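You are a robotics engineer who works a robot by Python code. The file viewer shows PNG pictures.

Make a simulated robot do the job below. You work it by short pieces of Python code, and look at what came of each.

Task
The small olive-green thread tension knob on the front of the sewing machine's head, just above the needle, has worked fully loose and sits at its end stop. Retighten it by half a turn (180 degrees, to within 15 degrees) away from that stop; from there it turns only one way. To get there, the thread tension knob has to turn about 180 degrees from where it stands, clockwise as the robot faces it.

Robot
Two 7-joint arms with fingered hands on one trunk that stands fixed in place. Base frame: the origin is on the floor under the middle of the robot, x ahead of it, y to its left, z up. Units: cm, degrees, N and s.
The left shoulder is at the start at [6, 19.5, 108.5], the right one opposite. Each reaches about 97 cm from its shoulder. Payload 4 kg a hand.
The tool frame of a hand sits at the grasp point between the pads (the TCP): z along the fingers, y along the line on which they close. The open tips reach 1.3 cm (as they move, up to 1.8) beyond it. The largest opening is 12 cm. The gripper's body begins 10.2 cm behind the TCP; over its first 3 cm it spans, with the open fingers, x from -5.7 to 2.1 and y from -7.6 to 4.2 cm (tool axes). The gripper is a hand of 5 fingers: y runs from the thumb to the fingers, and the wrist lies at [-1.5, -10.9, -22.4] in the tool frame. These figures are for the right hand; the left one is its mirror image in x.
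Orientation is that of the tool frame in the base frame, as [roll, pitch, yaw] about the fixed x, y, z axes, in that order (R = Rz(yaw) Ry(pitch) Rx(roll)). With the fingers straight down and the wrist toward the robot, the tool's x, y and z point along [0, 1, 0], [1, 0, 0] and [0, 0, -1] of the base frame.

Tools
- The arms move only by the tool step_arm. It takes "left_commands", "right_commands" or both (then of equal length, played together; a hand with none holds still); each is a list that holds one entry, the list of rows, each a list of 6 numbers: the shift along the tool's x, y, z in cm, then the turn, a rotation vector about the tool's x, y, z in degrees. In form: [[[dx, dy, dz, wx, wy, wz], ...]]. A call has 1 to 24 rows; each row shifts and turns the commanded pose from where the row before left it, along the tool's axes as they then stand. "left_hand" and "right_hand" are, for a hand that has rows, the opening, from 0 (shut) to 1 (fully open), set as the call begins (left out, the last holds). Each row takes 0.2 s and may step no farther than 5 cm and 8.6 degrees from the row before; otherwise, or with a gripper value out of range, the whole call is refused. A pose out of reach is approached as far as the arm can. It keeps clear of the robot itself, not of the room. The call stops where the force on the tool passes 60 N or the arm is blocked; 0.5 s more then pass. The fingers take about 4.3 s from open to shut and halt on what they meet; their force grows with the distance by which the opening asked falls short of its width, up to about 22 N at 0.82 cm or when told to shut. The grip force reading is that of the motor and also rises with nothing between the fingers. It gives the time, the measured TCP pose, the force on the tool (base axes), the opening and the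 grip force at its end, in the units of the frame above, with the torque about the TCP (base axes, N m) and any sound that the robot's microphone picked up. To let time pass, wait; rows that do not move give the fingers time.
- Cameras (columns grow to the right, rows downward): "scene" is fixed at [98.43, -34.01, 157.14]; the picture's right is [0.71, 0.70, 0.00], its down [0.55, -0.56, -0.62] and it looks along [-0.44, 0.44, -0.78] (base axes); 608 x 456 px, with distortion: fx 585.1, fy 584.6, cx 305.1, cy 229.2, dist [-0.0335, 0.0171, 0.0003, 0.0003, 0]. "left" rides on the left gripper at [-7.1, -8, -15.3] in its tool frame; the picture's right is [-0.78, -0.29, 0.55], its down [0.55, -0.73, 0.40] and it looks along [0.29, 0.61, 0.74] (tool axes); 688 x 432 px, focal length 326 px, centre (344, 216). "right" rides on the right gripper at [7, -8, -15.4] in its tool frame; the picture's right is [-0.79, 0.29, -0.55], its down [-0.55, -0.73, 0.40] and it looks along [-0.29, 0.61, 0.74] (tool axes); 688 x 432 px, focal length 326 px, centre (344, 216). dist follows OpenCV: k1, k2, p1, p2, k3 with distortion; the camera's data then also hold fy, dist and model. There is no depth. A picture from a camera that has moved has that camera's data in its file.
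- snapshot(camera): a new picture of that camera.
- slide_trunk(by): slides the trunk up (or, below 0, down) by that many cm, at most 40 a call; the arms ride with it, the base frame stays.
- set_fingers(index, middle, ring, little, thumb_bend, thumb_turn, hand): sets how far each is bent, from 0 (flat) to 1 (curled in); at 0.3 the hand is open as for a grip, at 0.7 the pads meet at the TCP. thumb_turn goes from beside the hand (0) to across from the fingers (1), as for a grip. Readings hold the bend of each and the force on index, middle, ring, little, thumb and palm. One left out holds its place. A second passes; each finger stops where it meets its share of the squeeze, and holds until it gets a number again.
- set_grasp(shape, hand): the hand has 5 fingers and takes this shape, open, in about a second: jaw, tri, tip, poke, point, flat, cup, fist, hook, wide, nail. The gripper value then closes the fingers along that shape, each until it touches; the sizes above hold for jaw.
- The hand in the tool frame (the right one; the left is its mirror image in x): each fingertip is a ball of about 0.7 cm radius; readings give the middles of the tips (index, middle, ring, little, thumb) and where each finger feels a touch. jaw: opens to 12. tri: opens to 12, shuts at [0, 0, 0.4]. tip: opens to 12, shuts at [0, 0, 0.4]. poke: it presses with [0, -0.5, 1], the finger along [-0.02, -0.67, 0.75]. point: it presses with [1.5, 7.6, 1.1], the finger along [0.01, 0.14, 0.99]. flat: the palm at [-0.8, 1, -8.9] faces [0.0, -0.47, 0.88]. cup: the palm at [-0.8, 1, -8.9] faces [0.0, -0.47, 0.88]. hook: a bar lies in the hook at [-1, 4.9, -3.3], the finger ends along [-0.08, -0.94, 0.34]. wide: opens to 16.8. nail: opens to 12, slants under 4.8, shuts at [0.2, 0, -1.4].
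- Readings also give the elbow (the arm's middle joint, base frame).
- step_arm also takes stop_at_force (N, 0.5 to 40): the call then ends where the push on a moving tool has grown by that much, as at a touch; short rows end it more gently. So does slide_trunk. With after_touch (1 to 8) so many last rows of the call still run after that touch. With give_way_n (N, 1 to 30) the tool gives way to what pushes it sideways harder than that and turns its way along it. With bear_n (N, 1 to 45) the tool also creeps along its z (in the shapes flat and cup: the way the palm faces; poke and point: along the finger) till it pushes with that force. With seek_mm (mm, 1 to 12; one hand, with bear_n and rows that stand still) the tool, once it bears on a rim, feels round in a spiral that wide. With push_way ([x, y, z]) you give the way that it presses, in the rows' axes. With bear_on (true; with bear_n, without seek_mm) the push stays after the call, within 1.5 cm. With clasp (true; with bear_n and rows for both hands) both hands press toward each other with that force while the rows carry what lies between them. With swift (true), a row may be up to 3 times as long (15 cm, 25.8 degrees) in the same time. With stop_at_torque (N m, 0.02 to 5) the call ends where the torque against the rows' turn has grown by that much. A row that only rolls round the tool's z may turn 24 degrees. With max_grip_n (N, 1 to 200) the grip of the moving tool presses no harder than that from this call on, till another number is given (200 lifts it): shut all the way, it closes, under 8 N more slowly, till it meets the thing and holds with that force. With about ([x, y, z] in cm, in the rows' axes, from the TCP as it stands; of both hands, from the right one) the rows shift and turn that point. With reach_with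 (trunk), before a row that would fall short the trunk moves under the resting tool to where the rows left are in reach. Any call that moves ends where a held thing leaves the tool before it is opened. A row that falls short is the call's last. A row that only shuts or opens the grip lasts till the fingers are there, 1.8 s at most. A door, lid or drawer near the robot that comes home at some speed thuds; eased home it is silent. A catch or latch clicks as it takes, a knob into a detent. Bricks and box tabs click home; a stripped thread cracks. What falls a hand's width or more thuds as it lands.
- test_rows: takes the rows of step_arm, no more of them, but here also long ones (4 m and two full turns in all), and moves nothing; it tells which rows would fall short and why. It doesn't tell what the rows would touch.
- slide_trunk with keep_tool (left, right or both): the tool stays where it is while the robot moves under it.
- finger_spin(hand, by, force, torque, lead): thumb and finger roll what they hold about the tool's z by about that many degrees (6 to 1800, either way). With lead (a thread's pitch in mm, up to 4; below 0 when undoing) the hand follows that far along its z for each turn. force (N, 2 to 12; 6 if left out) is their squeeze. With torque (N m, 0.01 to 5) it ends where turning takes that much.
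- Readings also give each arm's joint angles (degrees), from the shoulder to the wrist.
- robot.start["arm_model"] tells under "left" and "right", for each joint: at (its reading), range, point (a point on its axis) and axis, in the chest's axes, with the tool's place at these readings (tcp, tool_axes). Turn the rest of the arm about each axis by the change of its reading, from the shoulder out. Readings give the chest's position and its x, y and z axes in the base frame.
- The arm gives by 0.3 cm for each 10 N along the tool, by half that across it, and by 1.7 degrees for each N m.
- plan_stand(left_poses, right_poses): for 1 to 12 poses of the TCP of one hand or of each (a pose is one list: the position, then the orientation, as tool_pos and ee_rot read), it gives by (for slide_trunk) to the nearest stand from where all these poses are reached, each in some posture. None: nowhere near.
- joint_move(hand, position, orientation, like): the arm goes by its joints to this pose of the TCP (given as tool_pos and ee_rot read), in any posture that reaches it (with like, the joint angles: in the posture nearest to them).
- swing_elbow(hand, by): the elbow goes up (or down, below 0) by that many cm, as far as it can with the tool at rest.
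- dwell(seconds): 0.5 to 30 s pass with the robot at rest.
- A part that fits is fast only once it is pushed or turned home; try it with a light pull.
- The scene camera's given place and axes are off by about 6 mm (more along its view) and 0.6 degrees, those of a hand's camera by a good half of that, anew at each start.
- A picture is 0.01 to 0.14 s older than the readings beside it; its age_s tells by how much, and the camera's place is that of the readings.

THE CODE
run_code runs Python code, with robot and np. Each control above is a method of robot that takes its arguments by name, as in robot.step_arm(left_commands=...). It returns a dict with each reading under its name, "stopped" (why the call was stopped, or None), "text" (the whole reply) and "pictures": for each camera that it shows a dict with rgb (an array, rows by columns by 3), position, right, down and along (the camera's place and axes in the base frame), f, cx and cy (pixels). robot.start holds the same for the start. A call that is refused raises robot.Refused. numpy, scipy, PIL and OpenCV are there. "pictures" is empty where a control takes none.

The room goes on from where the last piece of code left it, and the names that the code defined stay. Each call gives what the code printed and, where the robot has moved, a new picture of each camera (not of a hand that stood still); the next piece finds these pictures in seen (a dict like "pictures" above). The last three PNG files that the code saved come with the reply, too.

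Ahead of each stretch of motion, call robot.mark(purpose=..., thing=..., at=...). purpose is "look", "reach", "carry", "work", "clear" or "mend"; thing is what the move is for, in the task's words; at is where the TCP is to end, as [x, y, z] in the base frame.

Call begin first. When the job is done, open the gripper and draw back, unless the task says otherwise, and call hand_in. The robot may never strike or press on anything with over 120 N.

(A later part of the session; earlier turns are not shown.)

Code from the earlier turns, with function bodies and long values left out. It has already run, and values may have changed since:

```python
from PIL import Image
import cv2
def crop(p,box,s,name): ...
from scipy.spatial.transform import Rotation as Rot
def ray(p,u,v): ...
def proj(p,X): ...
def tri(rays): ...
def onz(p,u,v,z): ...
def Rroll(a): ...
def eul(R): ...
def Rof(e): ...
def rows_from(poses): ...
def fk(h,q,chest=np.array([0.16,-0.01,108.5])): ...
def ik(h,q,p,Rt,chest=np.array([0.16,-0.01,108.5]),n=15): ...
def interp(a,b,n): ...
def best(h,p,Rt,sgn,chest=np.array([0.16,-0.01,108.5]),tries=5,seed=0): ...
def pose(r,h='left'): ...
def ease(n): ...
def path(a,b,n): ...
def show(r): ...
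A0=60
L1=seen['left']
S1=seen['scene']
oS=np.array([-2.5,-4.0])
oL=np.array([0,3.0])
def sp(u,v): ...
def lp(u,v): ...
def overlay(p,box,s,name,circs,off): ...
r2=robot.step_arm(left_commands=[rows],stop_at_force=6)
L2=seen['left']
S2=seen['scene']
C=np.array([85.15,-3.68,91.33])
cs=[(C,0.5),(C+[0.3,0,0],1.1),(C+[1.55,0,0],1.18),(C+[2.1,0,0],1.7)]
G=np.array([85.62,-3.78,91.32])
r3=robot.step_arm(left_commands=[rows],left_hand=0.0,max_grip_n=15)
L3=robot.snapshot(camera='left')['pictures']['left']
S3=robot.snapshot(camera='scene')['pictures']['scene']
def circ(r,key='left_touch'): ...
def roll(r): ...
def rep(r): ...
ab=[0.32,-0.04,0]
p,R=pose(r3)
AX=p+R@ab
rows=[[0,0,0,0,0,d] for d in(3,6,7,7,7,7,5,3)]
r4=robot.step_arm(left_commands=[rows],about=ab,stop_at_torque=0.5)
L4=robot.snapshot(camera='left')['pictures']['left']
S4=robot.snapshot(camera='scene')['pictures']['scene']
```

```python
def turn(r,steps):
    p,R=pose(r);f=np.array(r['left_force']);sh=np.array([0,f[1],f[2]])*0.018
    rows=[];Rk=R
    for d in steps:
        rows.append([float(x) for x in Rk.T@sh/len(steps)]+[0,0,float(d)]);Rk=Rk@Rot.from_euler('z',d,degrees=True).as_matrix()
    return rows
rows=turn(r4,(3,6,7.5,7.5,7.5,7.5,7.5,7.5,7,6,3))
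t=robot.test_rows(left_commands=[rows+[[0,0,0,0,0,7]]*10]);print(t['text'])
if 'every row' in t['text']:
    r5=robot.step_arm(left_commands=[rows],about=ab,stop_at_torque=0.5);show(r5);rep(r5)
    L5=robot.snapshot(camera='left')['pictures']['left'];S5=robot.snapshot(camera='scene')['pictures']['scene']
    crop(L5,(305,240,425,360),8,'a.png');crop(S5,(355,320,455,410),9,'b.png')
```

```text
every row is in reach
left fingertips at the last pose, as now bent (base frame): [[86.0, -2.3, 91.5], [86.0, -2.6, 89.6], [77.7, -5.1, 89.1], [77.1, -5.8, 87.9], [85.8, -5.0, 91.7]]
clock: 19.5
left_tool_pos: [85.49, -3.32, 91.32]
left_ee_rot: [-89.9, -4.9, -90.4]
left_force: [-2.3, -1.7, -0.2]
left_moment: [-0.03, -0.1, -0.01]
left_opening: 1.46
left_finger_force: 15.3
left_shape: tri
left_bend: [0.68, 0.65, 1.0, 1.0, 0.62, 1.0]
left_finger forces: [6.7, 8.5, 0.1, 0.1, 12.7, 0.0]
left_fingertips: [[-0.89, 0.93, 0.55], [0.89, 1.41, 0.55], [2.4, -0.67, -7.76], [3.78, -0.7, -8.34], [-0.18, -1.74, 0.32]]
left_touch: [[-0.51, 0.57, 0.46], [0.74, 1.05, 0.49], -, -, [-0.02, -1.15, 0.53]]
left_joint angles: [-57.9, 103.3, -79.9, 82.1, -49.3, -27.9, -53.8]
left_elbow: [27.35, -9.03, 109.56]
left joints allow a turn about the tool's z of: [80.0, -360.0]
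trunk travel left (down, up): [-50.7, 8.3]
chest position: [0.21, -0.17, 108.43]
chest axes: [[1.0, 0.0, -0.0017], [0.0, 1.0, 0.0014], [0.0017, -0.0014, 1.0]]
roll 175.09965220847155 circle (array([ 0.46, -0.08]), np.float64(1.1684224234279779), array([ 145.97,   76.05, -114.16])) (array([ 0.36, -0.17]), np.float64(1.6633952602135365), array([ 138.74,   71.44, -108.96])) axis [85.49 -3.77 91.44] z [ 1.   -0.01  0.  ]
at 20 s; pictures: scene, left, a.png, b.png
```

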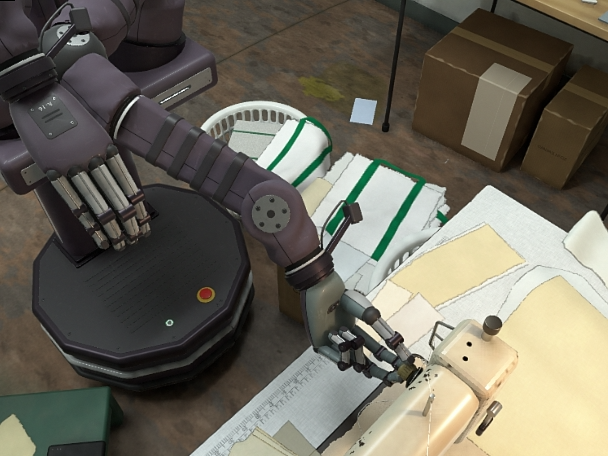

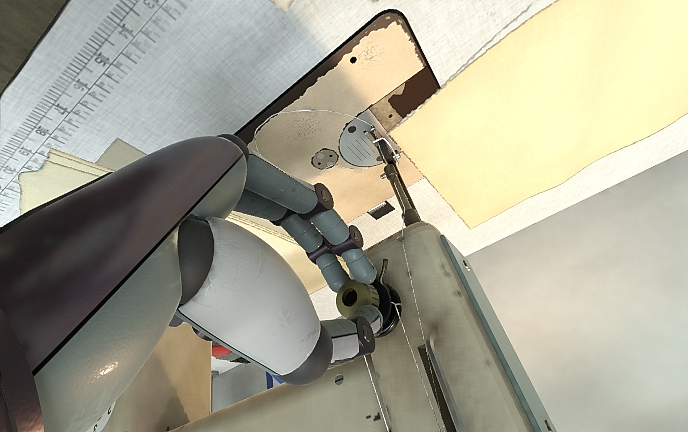

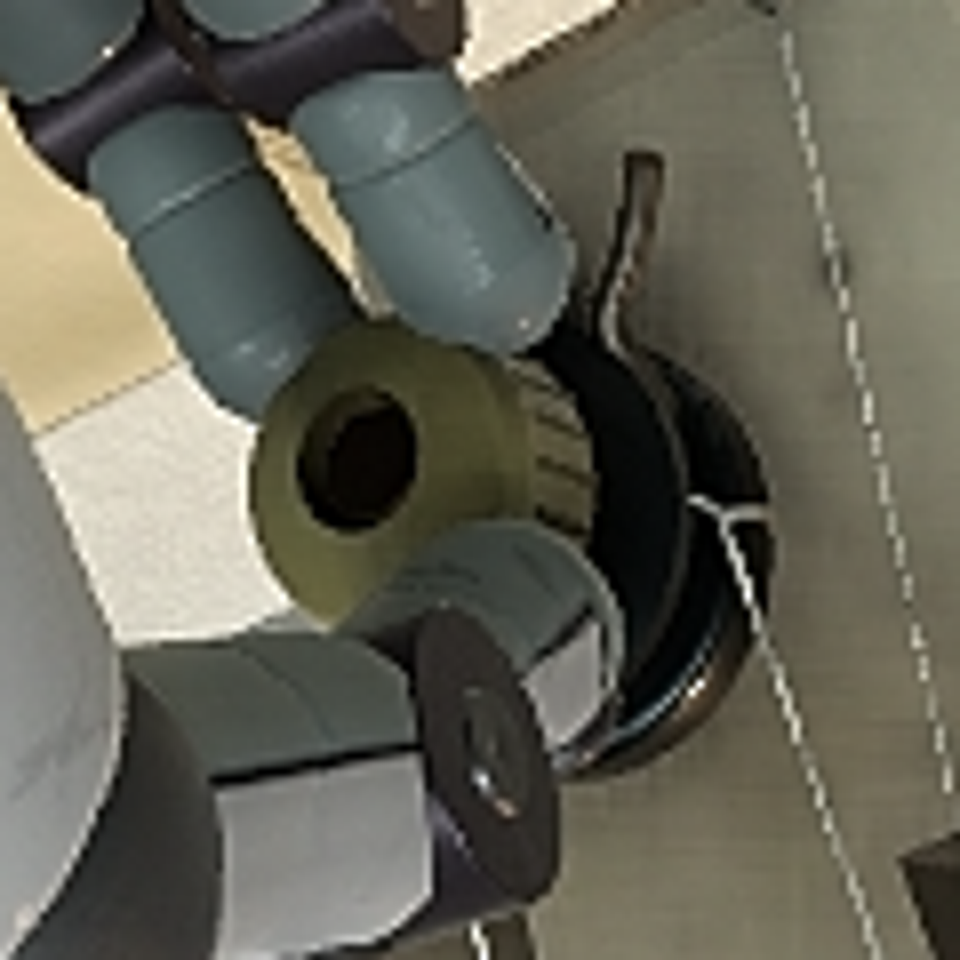

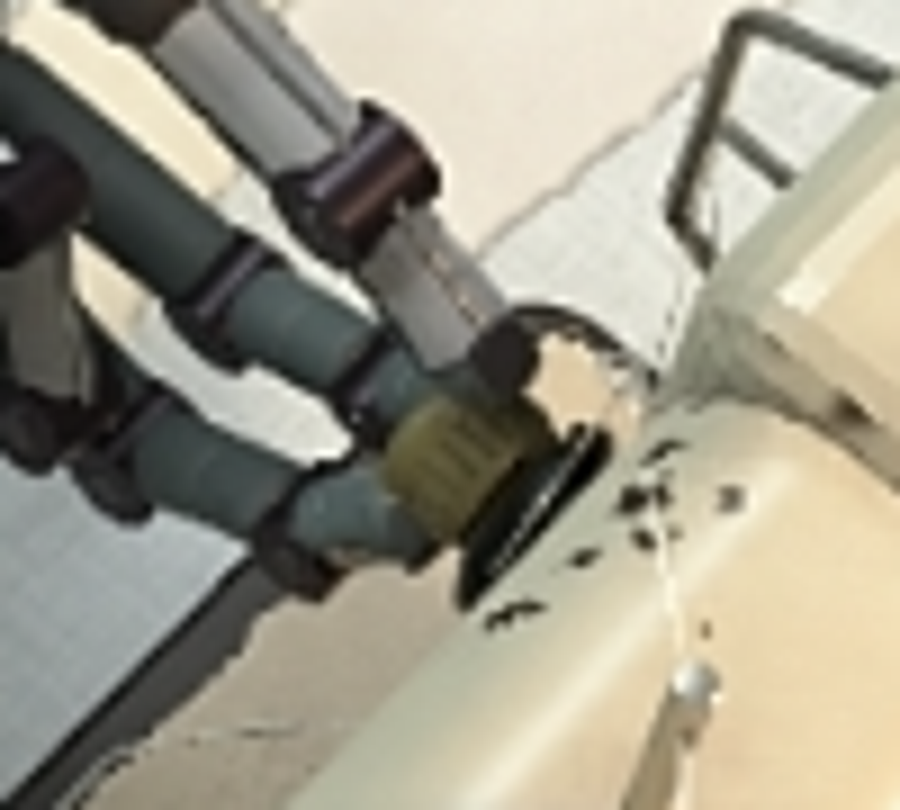

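```python
ab=[0.35,-0.08,0]
rows=turn(r5,(3,6,7.5,7.5,7.5,7.5,7.5,7.5,7,5.5,2.5))
t=robot.test_rows(left_commands=[rows+[[0,0,-5,0,0,0]]]);print(t['text'])
t=robot.test_rows(left_commands=[rows]);print(t['text'])
if 'every row' in t['text']:
    r6=robot.step_arm(left_commands=[rows],about=ab,stop_at_torque=0.5);show(r6);rep(r6)
    L6=robot.snapshot(camera='left')['pictures']['left'];S6=robot.snapshot(camera='scene')['pictures']['scene']
    crop(L6,(305,240,425,360),8,'a.png');crop(S6,(355,320,455,410),9,'b.png')
    Image.fromarray(np.hstack([cv2.resize(np.asarray(x['rgb'])[272:320,338:386].astype(np.uint8),None,fx=7,fy=7,interpolation=cv2.INTER_CUBIC) for x in(L2,L3,L4,L5,L6)])).save('c.png')
```

```text
every row is in reach
left fingertips at the last pose, as now bent (base frame): [[81.0, -2.1, 91.7], [81.0, -2.4, 89.9], [72.7, -4.8, 89.4], [72.1, -5.5, 88.2], [80.8, -4.8, 92.1]]
every row is in reach
left fingertips at the last pose, as now bent (base frame): [[86.0, -2.1, 91.7], [86.0, -2.4, 89.9], [77.7, -4.9, 89.4], [77.1, -5.6, 88.2], [85.8, -4.8, 92.1]]
clock: 22.4
left_tool_pos: [85.41, -3.37, 91.79]
left_ee_rot: [-89.6, 64.2, -90.0]
left_force: [-1.9, 0.3, -0.8]
left_moment: [0.01, -0.02, -0.07]
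left_opening: 1.46
left_finger_force: 14.9
left_shape: tri
left_bend: [0.69, 0.66, 1.0, 1.0, 0.62, 1.0]
left_finger forces: [5.7, 8.3, 0.0, 0.1, 12.7, 0.1]
left_fingertips: [[-0.94, 0.89, 0.43], [0.91, 1.34, 0.49], [2.4, -0.67, -7.76], [3.78, -0.7, -8.34], [-0.18, -1.74, 0.32]]
left_touch: [[-0.56, 0.64, 0.51], [0.78, 0.89, 0.51], -, -, [0.03, -1.35, 0.5]]
left_joint angles: [-54.5, 118.1, -108.0, 60.9, -140.3, -34.9, -1.1]
left_elbow: [27.12, -8.18, 101.91]
left joints allow a turn about the tool's z of: [10.0, -90.0]
trunk travel left (down, up): [-50.7, 8.3]
chest position: [0.21, -0.15, 108.48]
chest axes: [[1.0, 0.0, -0.0017], [0.0, 1.0, 0.0012], [0.0017, -0.0012, 1.0]]
roll 244.2 circle (array([ 0.29, -0.19]), np.float64(1.1875008768549788), array([ 135.59,   65.54, -102.57])) (array([ 0.3 , -0.18]), np.float64(1.6350831156870735), array([ 139.28,   68.06, -107.04])) axis [85.41 -3.67 91.61] z [ 1.   -0.01  0.  ]
at 22 s; pictures: scene, left, a.png, b.png, c.png
```

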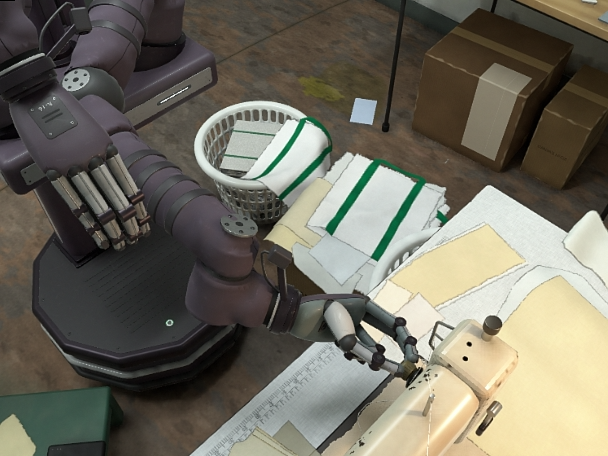

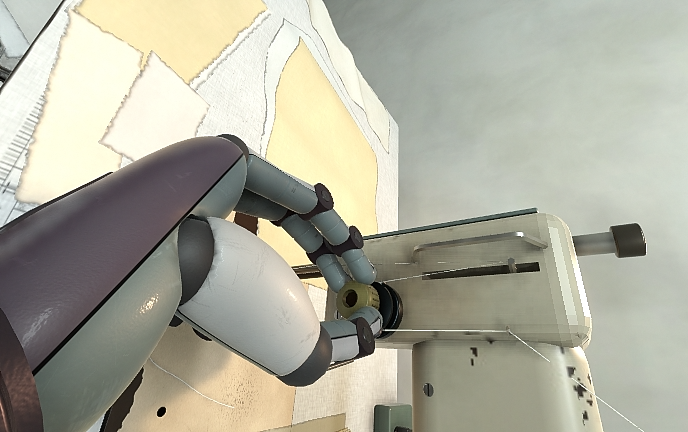

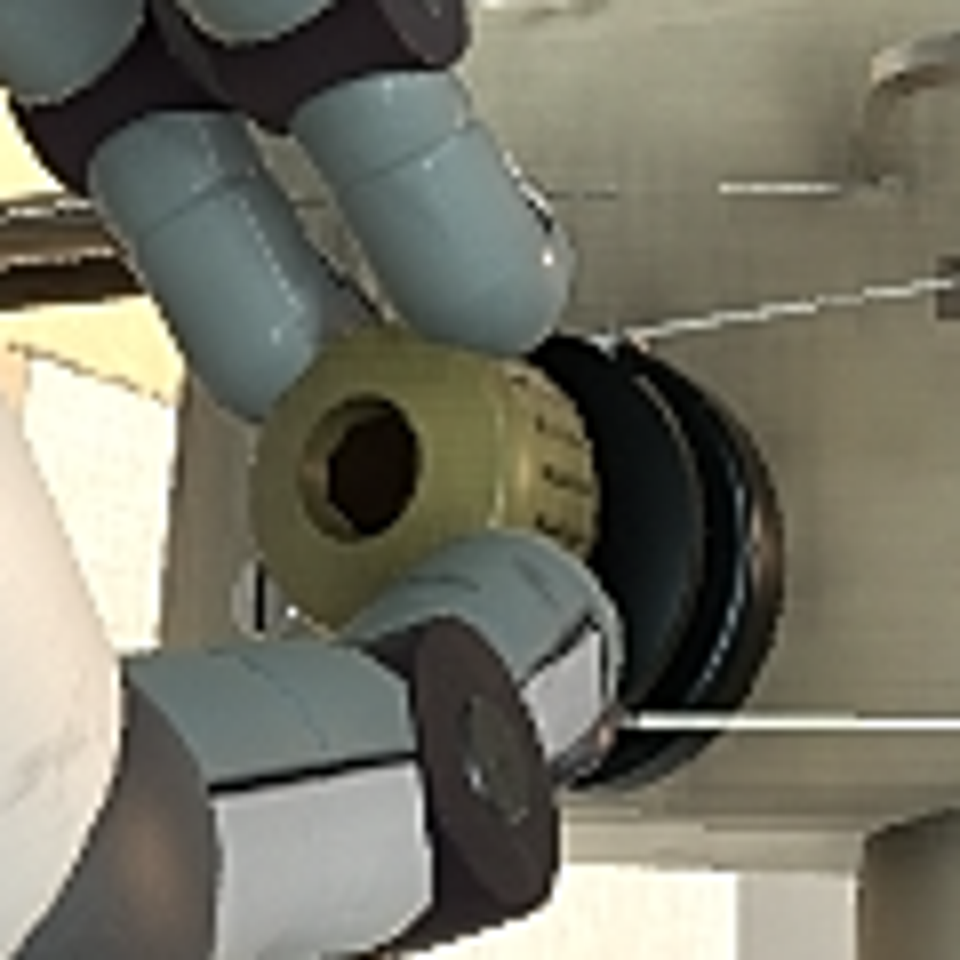

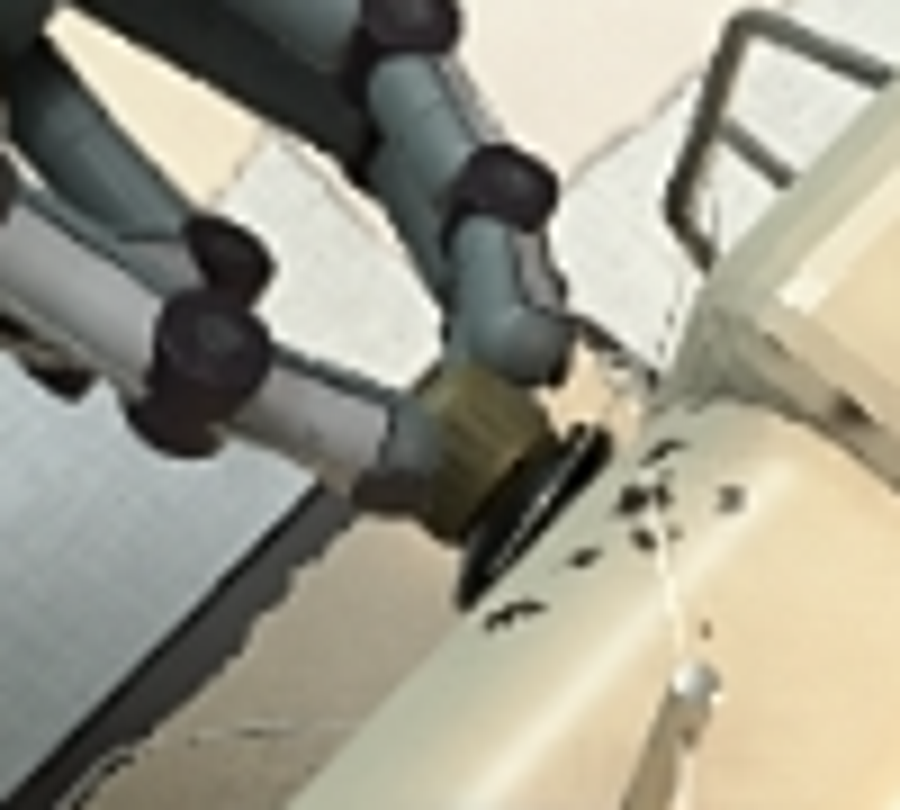

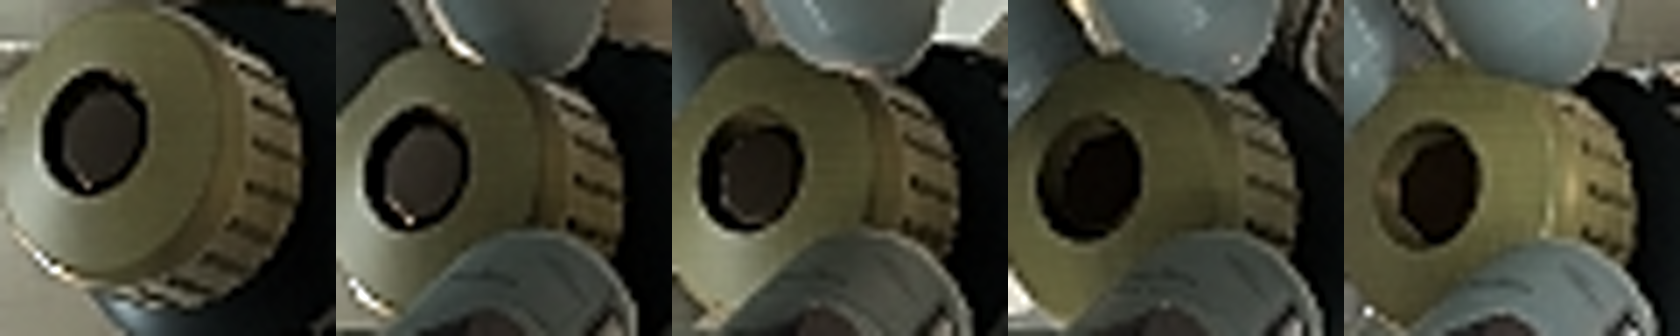

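```python
from scipy.ndimage import map_coordinates, gaussian_filter1d
def unwrap(p,face,off,th,xs,rad=1.17):
    g=np.asarray(p['rgb']).astype(float).mean(2);out=[]
    for x in xs:
        uv=proj(p,face+np.stack([0*th+x,rad*np.cos(np.radians(th)),rad*np.sin(np.radians(th))],1))+off-0.5
        out.append(map_coordinates(g,[uv[:,1],uv[:,0]],order=3))
    return np.array(out)
def onx(p,u,v,x):
    o,d=ray(p,u,v);return o+d*(x-o[0])/d[0]
from scipy.signal import find_peaks
ims=[]
for n,p,c in(('L1',L1,(375+367/12,280+367/12)),('L2',L2,(305+373/8,240+407/8)),('L3',L3,(305+356/8,240+448/8)),('L4',L4,(305+355/8,240+449/8)),('L5',L5,(305+357/8,240+458/8)),('L6',L6,(305+360/8,240+468/8))):
    f=onx(p,*(np.array(c)-oL),85.4);v=np.array(p['position'])-f;a0=np.degrees(np.arctan2(v[2],v[1]))
    th=np.arange(-80,80,0.5)+a0
    U=unwrap(p,f,oL,th,np.linspace(0,1.6,33));ims.append(cv2.resize(np.clip(U*2,0,255).astype(np.uint8),None,fx=3,fy=4))
    s=U[14:25].mean(0);s=gaussian_filter1d(s,2)-gaussian_filter1d(s,20)
    pk=find_peaks(-s,distance=22,prominence=4)[0];print(n,round(a0,1),th[pk]-a0)
Image.fromarray(np.vstack(ims)).save('a.png')
ims=[]
for n,p in(('S1',S1),('S2',S2),('S3',S3),('S4',S4),('S5',S5),('S6',S6)):
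    th=np.arange(55,175,0.5)
    U=unwrap(p,np.array([85.15,-3.68,91.33]),oS,th,np.linspace(0,1.6,33));ims.append(cv2.resize(np.clip((U-40)*4,0,255).astype(np.uint8),None,fx=3,fy=4))
    s=U[12:25].mean(0);s=gaussian_filter1d(s,2)-gaussian_filter1d(s,20)
    pk=find_peaks(-s,distance=22,prominence=2)[0];print(n,th[pk])
Image.fromarray(np.vstack(ims)).save('b.png')
```

```text
L1 -70.0 [-56.  -40.  -23.   -7.5   9.   25.   41.5  58.5  74. ]
L2 -71.4 [-72.  -52.5 -37.5 -21.5  -5.5  11.5  27.   43.   58.5  71.5]
L3 -72.4 [-70.  -51.5 -36.  -20.5  -3.   17.5  48.5]
L4 -27.8 [-69.5 -51.5 -36.  -19.5  -2.   17.5  50. ]
L5 41.4 [-68.  -52.5 -38.  -22.   -4.5  12.5  46. ]
L6 110.4 [-75.  -52.5 -37.5 -21.5  -4.   14.   46.5]
S1 [ 60.   81.5  97.5 114.  131.  148.5]
S2 [ 66.   81.   98.  114.5 132.5 156. ]
S3 [ 66.5  81.   98.5 115.  151. ]
S4 [ 74.   90.5 107.5 122.5 141.5]
S5 [ 60.5  88.  106.5 121.  140.  167. ]
S6 [ 72.   90.  108.5 125.  154.5]
at 22 s; pictures: a.png, b.png
```

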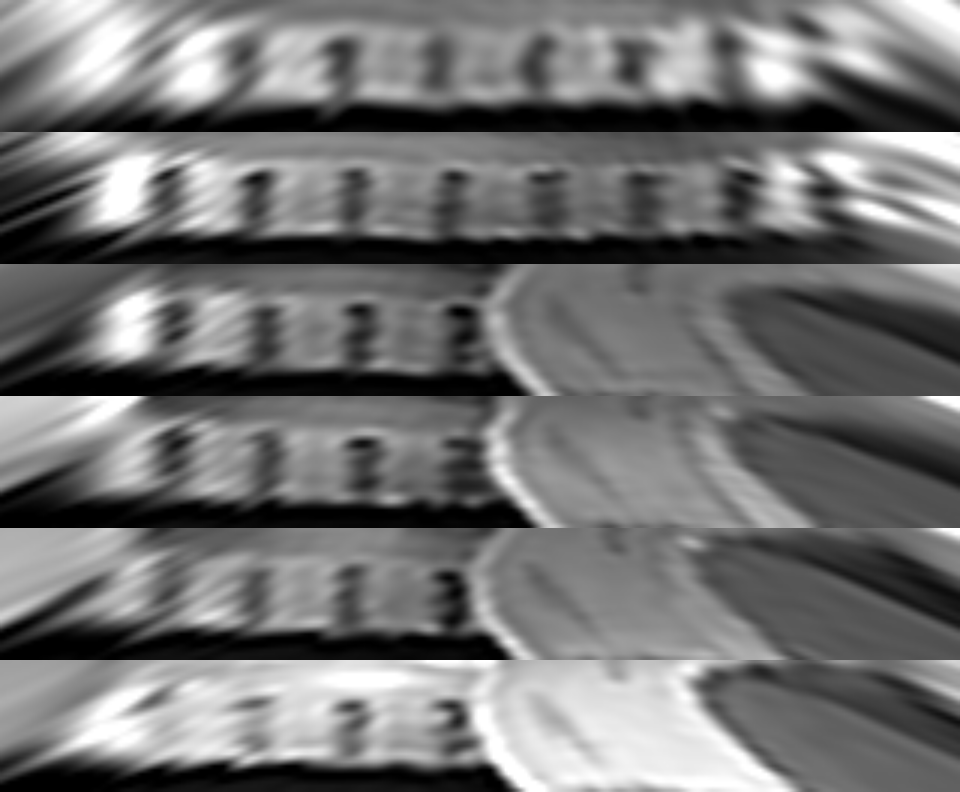

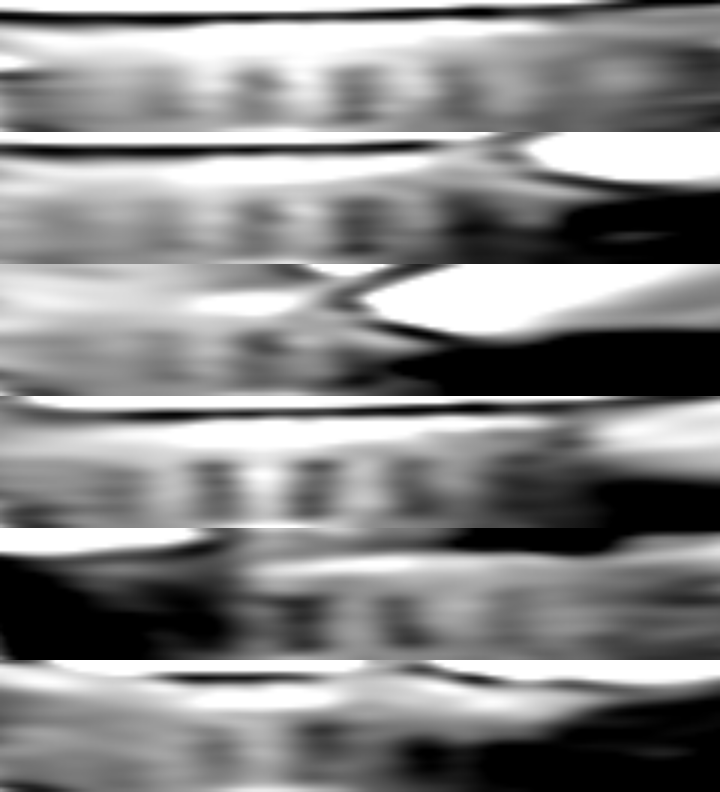

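```python
p,R=pose(r6)
end=(p+[-14,5,3],Rroll(215))
s=ease(14);rv=Rot.from_matrix(R.T@end[1]).as_rotvec()
def late(x): return max(0,(x-0.2)/0.8)**1.5
poses=[(p,R)]+[(p+[-14*x,5*late(x),3*late(x)],R@Rot.from_rotvec(rv*late(x)).as_matrix()) for x in s]
rows=rows_from(poses)
t=robot.test_rows(left_commands=[rows]);print(t['text'])
if 'every row' in t['text']:
    robot.mark(purpose='clear',thing='thread tension knob',at=end[0].round(1).tolist())
    r7=robot.step_arm(left_commands=[[[0]*6]*6+rows],left_hand=0.38);show(r7)
    L7=robot.snapshot(camera='left')['pictures']['left'];S7=robot.snapshot(camera='scene')['pictures']['scene']
    ims=[]
    for n,q in(('S1',S1),('S6',S6),('S7',S7)):
        th=np.arange(55,175,0.5)
        U=unwrap(q,np.array([85.15,-3.68,91.33]),oS,th,np.linspace(0,1.6,33))
        s=U[12:25].mean(0);s=gaussian_filter1d(s,2)-gaussian_filter1d(s,20)
        print(n,th[find_peaks(-s,distance=22,prominence=2)[0]])
    crop(S7,(355,320,455,410),9,'b.png')
```

```text
every row is in reach
left fingertips at the last pose, as now bent (base frame): [[71.8, 2.8, 94.5], [71.9, 1.6, 93.1], [63.6, -0.8, 93.9], [63.0, -2.0, 93.2], [71.8, 0.7, 96.2]]
clock: 27.6
left_tool_pos: [71.59, 1.38, 94.71]
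left_ee_rot: [-90.4, 35.1, -90.2]
left_force: [0.3, -0.3, -0.3]
left_moment: [-0.02, 0.0, -0.02]
left_opening: 4.68
left_finger_force: 0.1
left_shape: tri
left_bend: [0.54, 0.55, 0.95, 0.96, 0.55, 1.0]
left_finger forces: [0.0, 0.0, 0.1, 0.0, 0.0, 0.0]
left_fingertips: [[-0.86, 3.04, 0.5], [0.91, 2.98, 0.46], [2.33, -0.94, -6.56], [3.74, -1.05, -7.4], [0.04, -3.12, 0.44]]
left_joint angles: [-74.0, 81.3, -69.3, 110.2, -139.9, 3.0, -13.2]
left_elbow: [18.96, -9.9, 123.51]
left joints allow a turn about the tool's z of: [10.0, -50.0]
trunk travel left (down, up): [-50.7, 8.3]
chest position: [0.09, -0.16, 108.46]
chest axes: [[1.0, 0.0, -0.0014], [0.0, 1.0, 0.0012], [0.0014, -0.0012, 1.0]]
S1 [ 60.   81.5  97.5 114.  131.  148.5]
S6 [ 72.   90.  108.5 125.  154.5]
S7 [ 59.5  91.  107.5 124.  142. ]
at 28 s; pictures: scene, left, b.png
```

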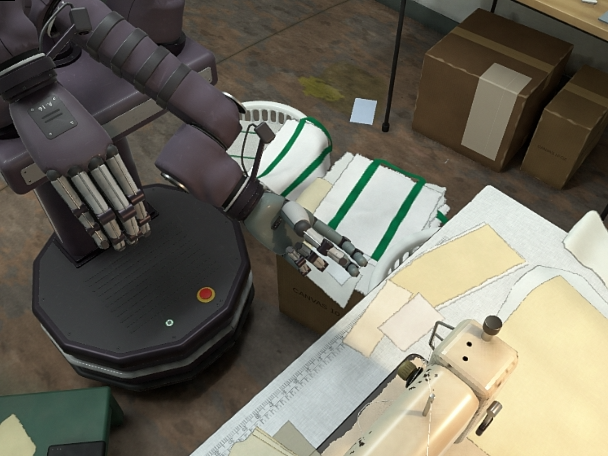

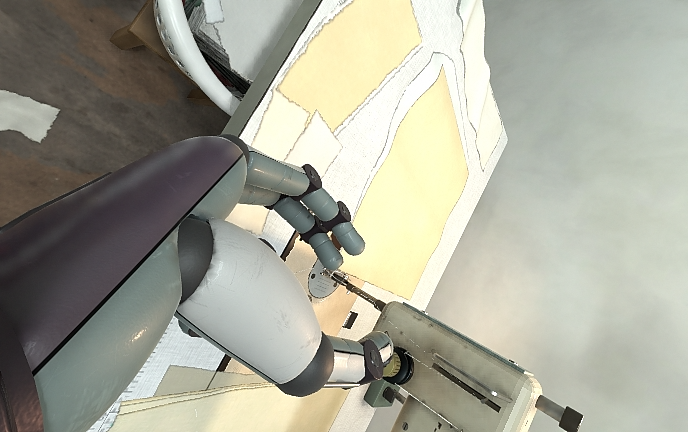

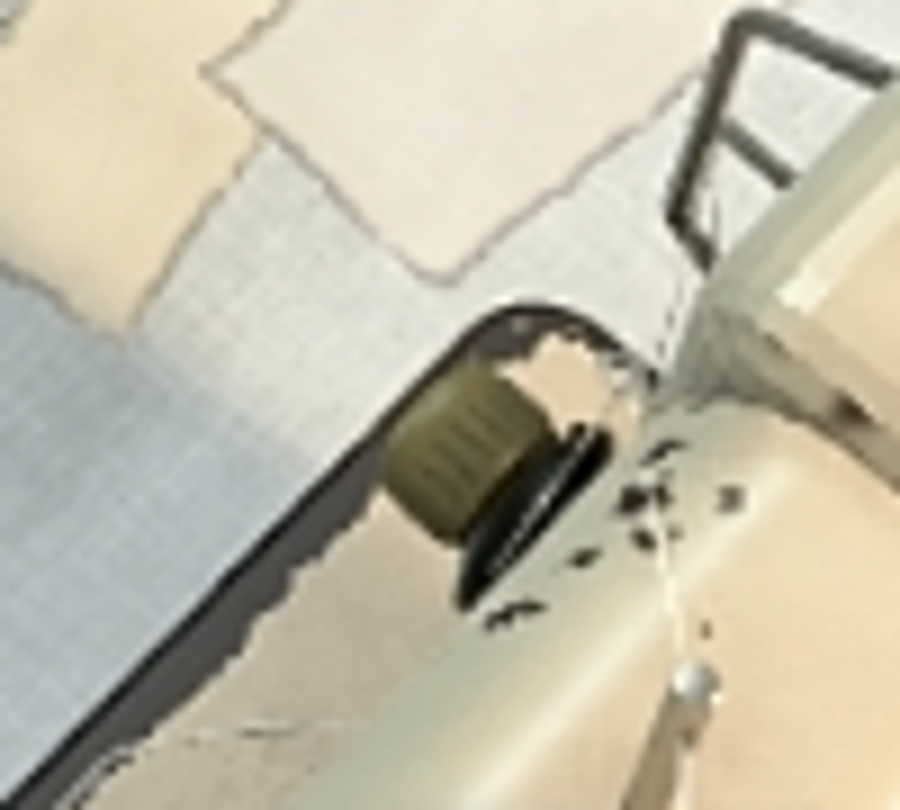

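Request:
hand_in()

```text
Handed in.
```

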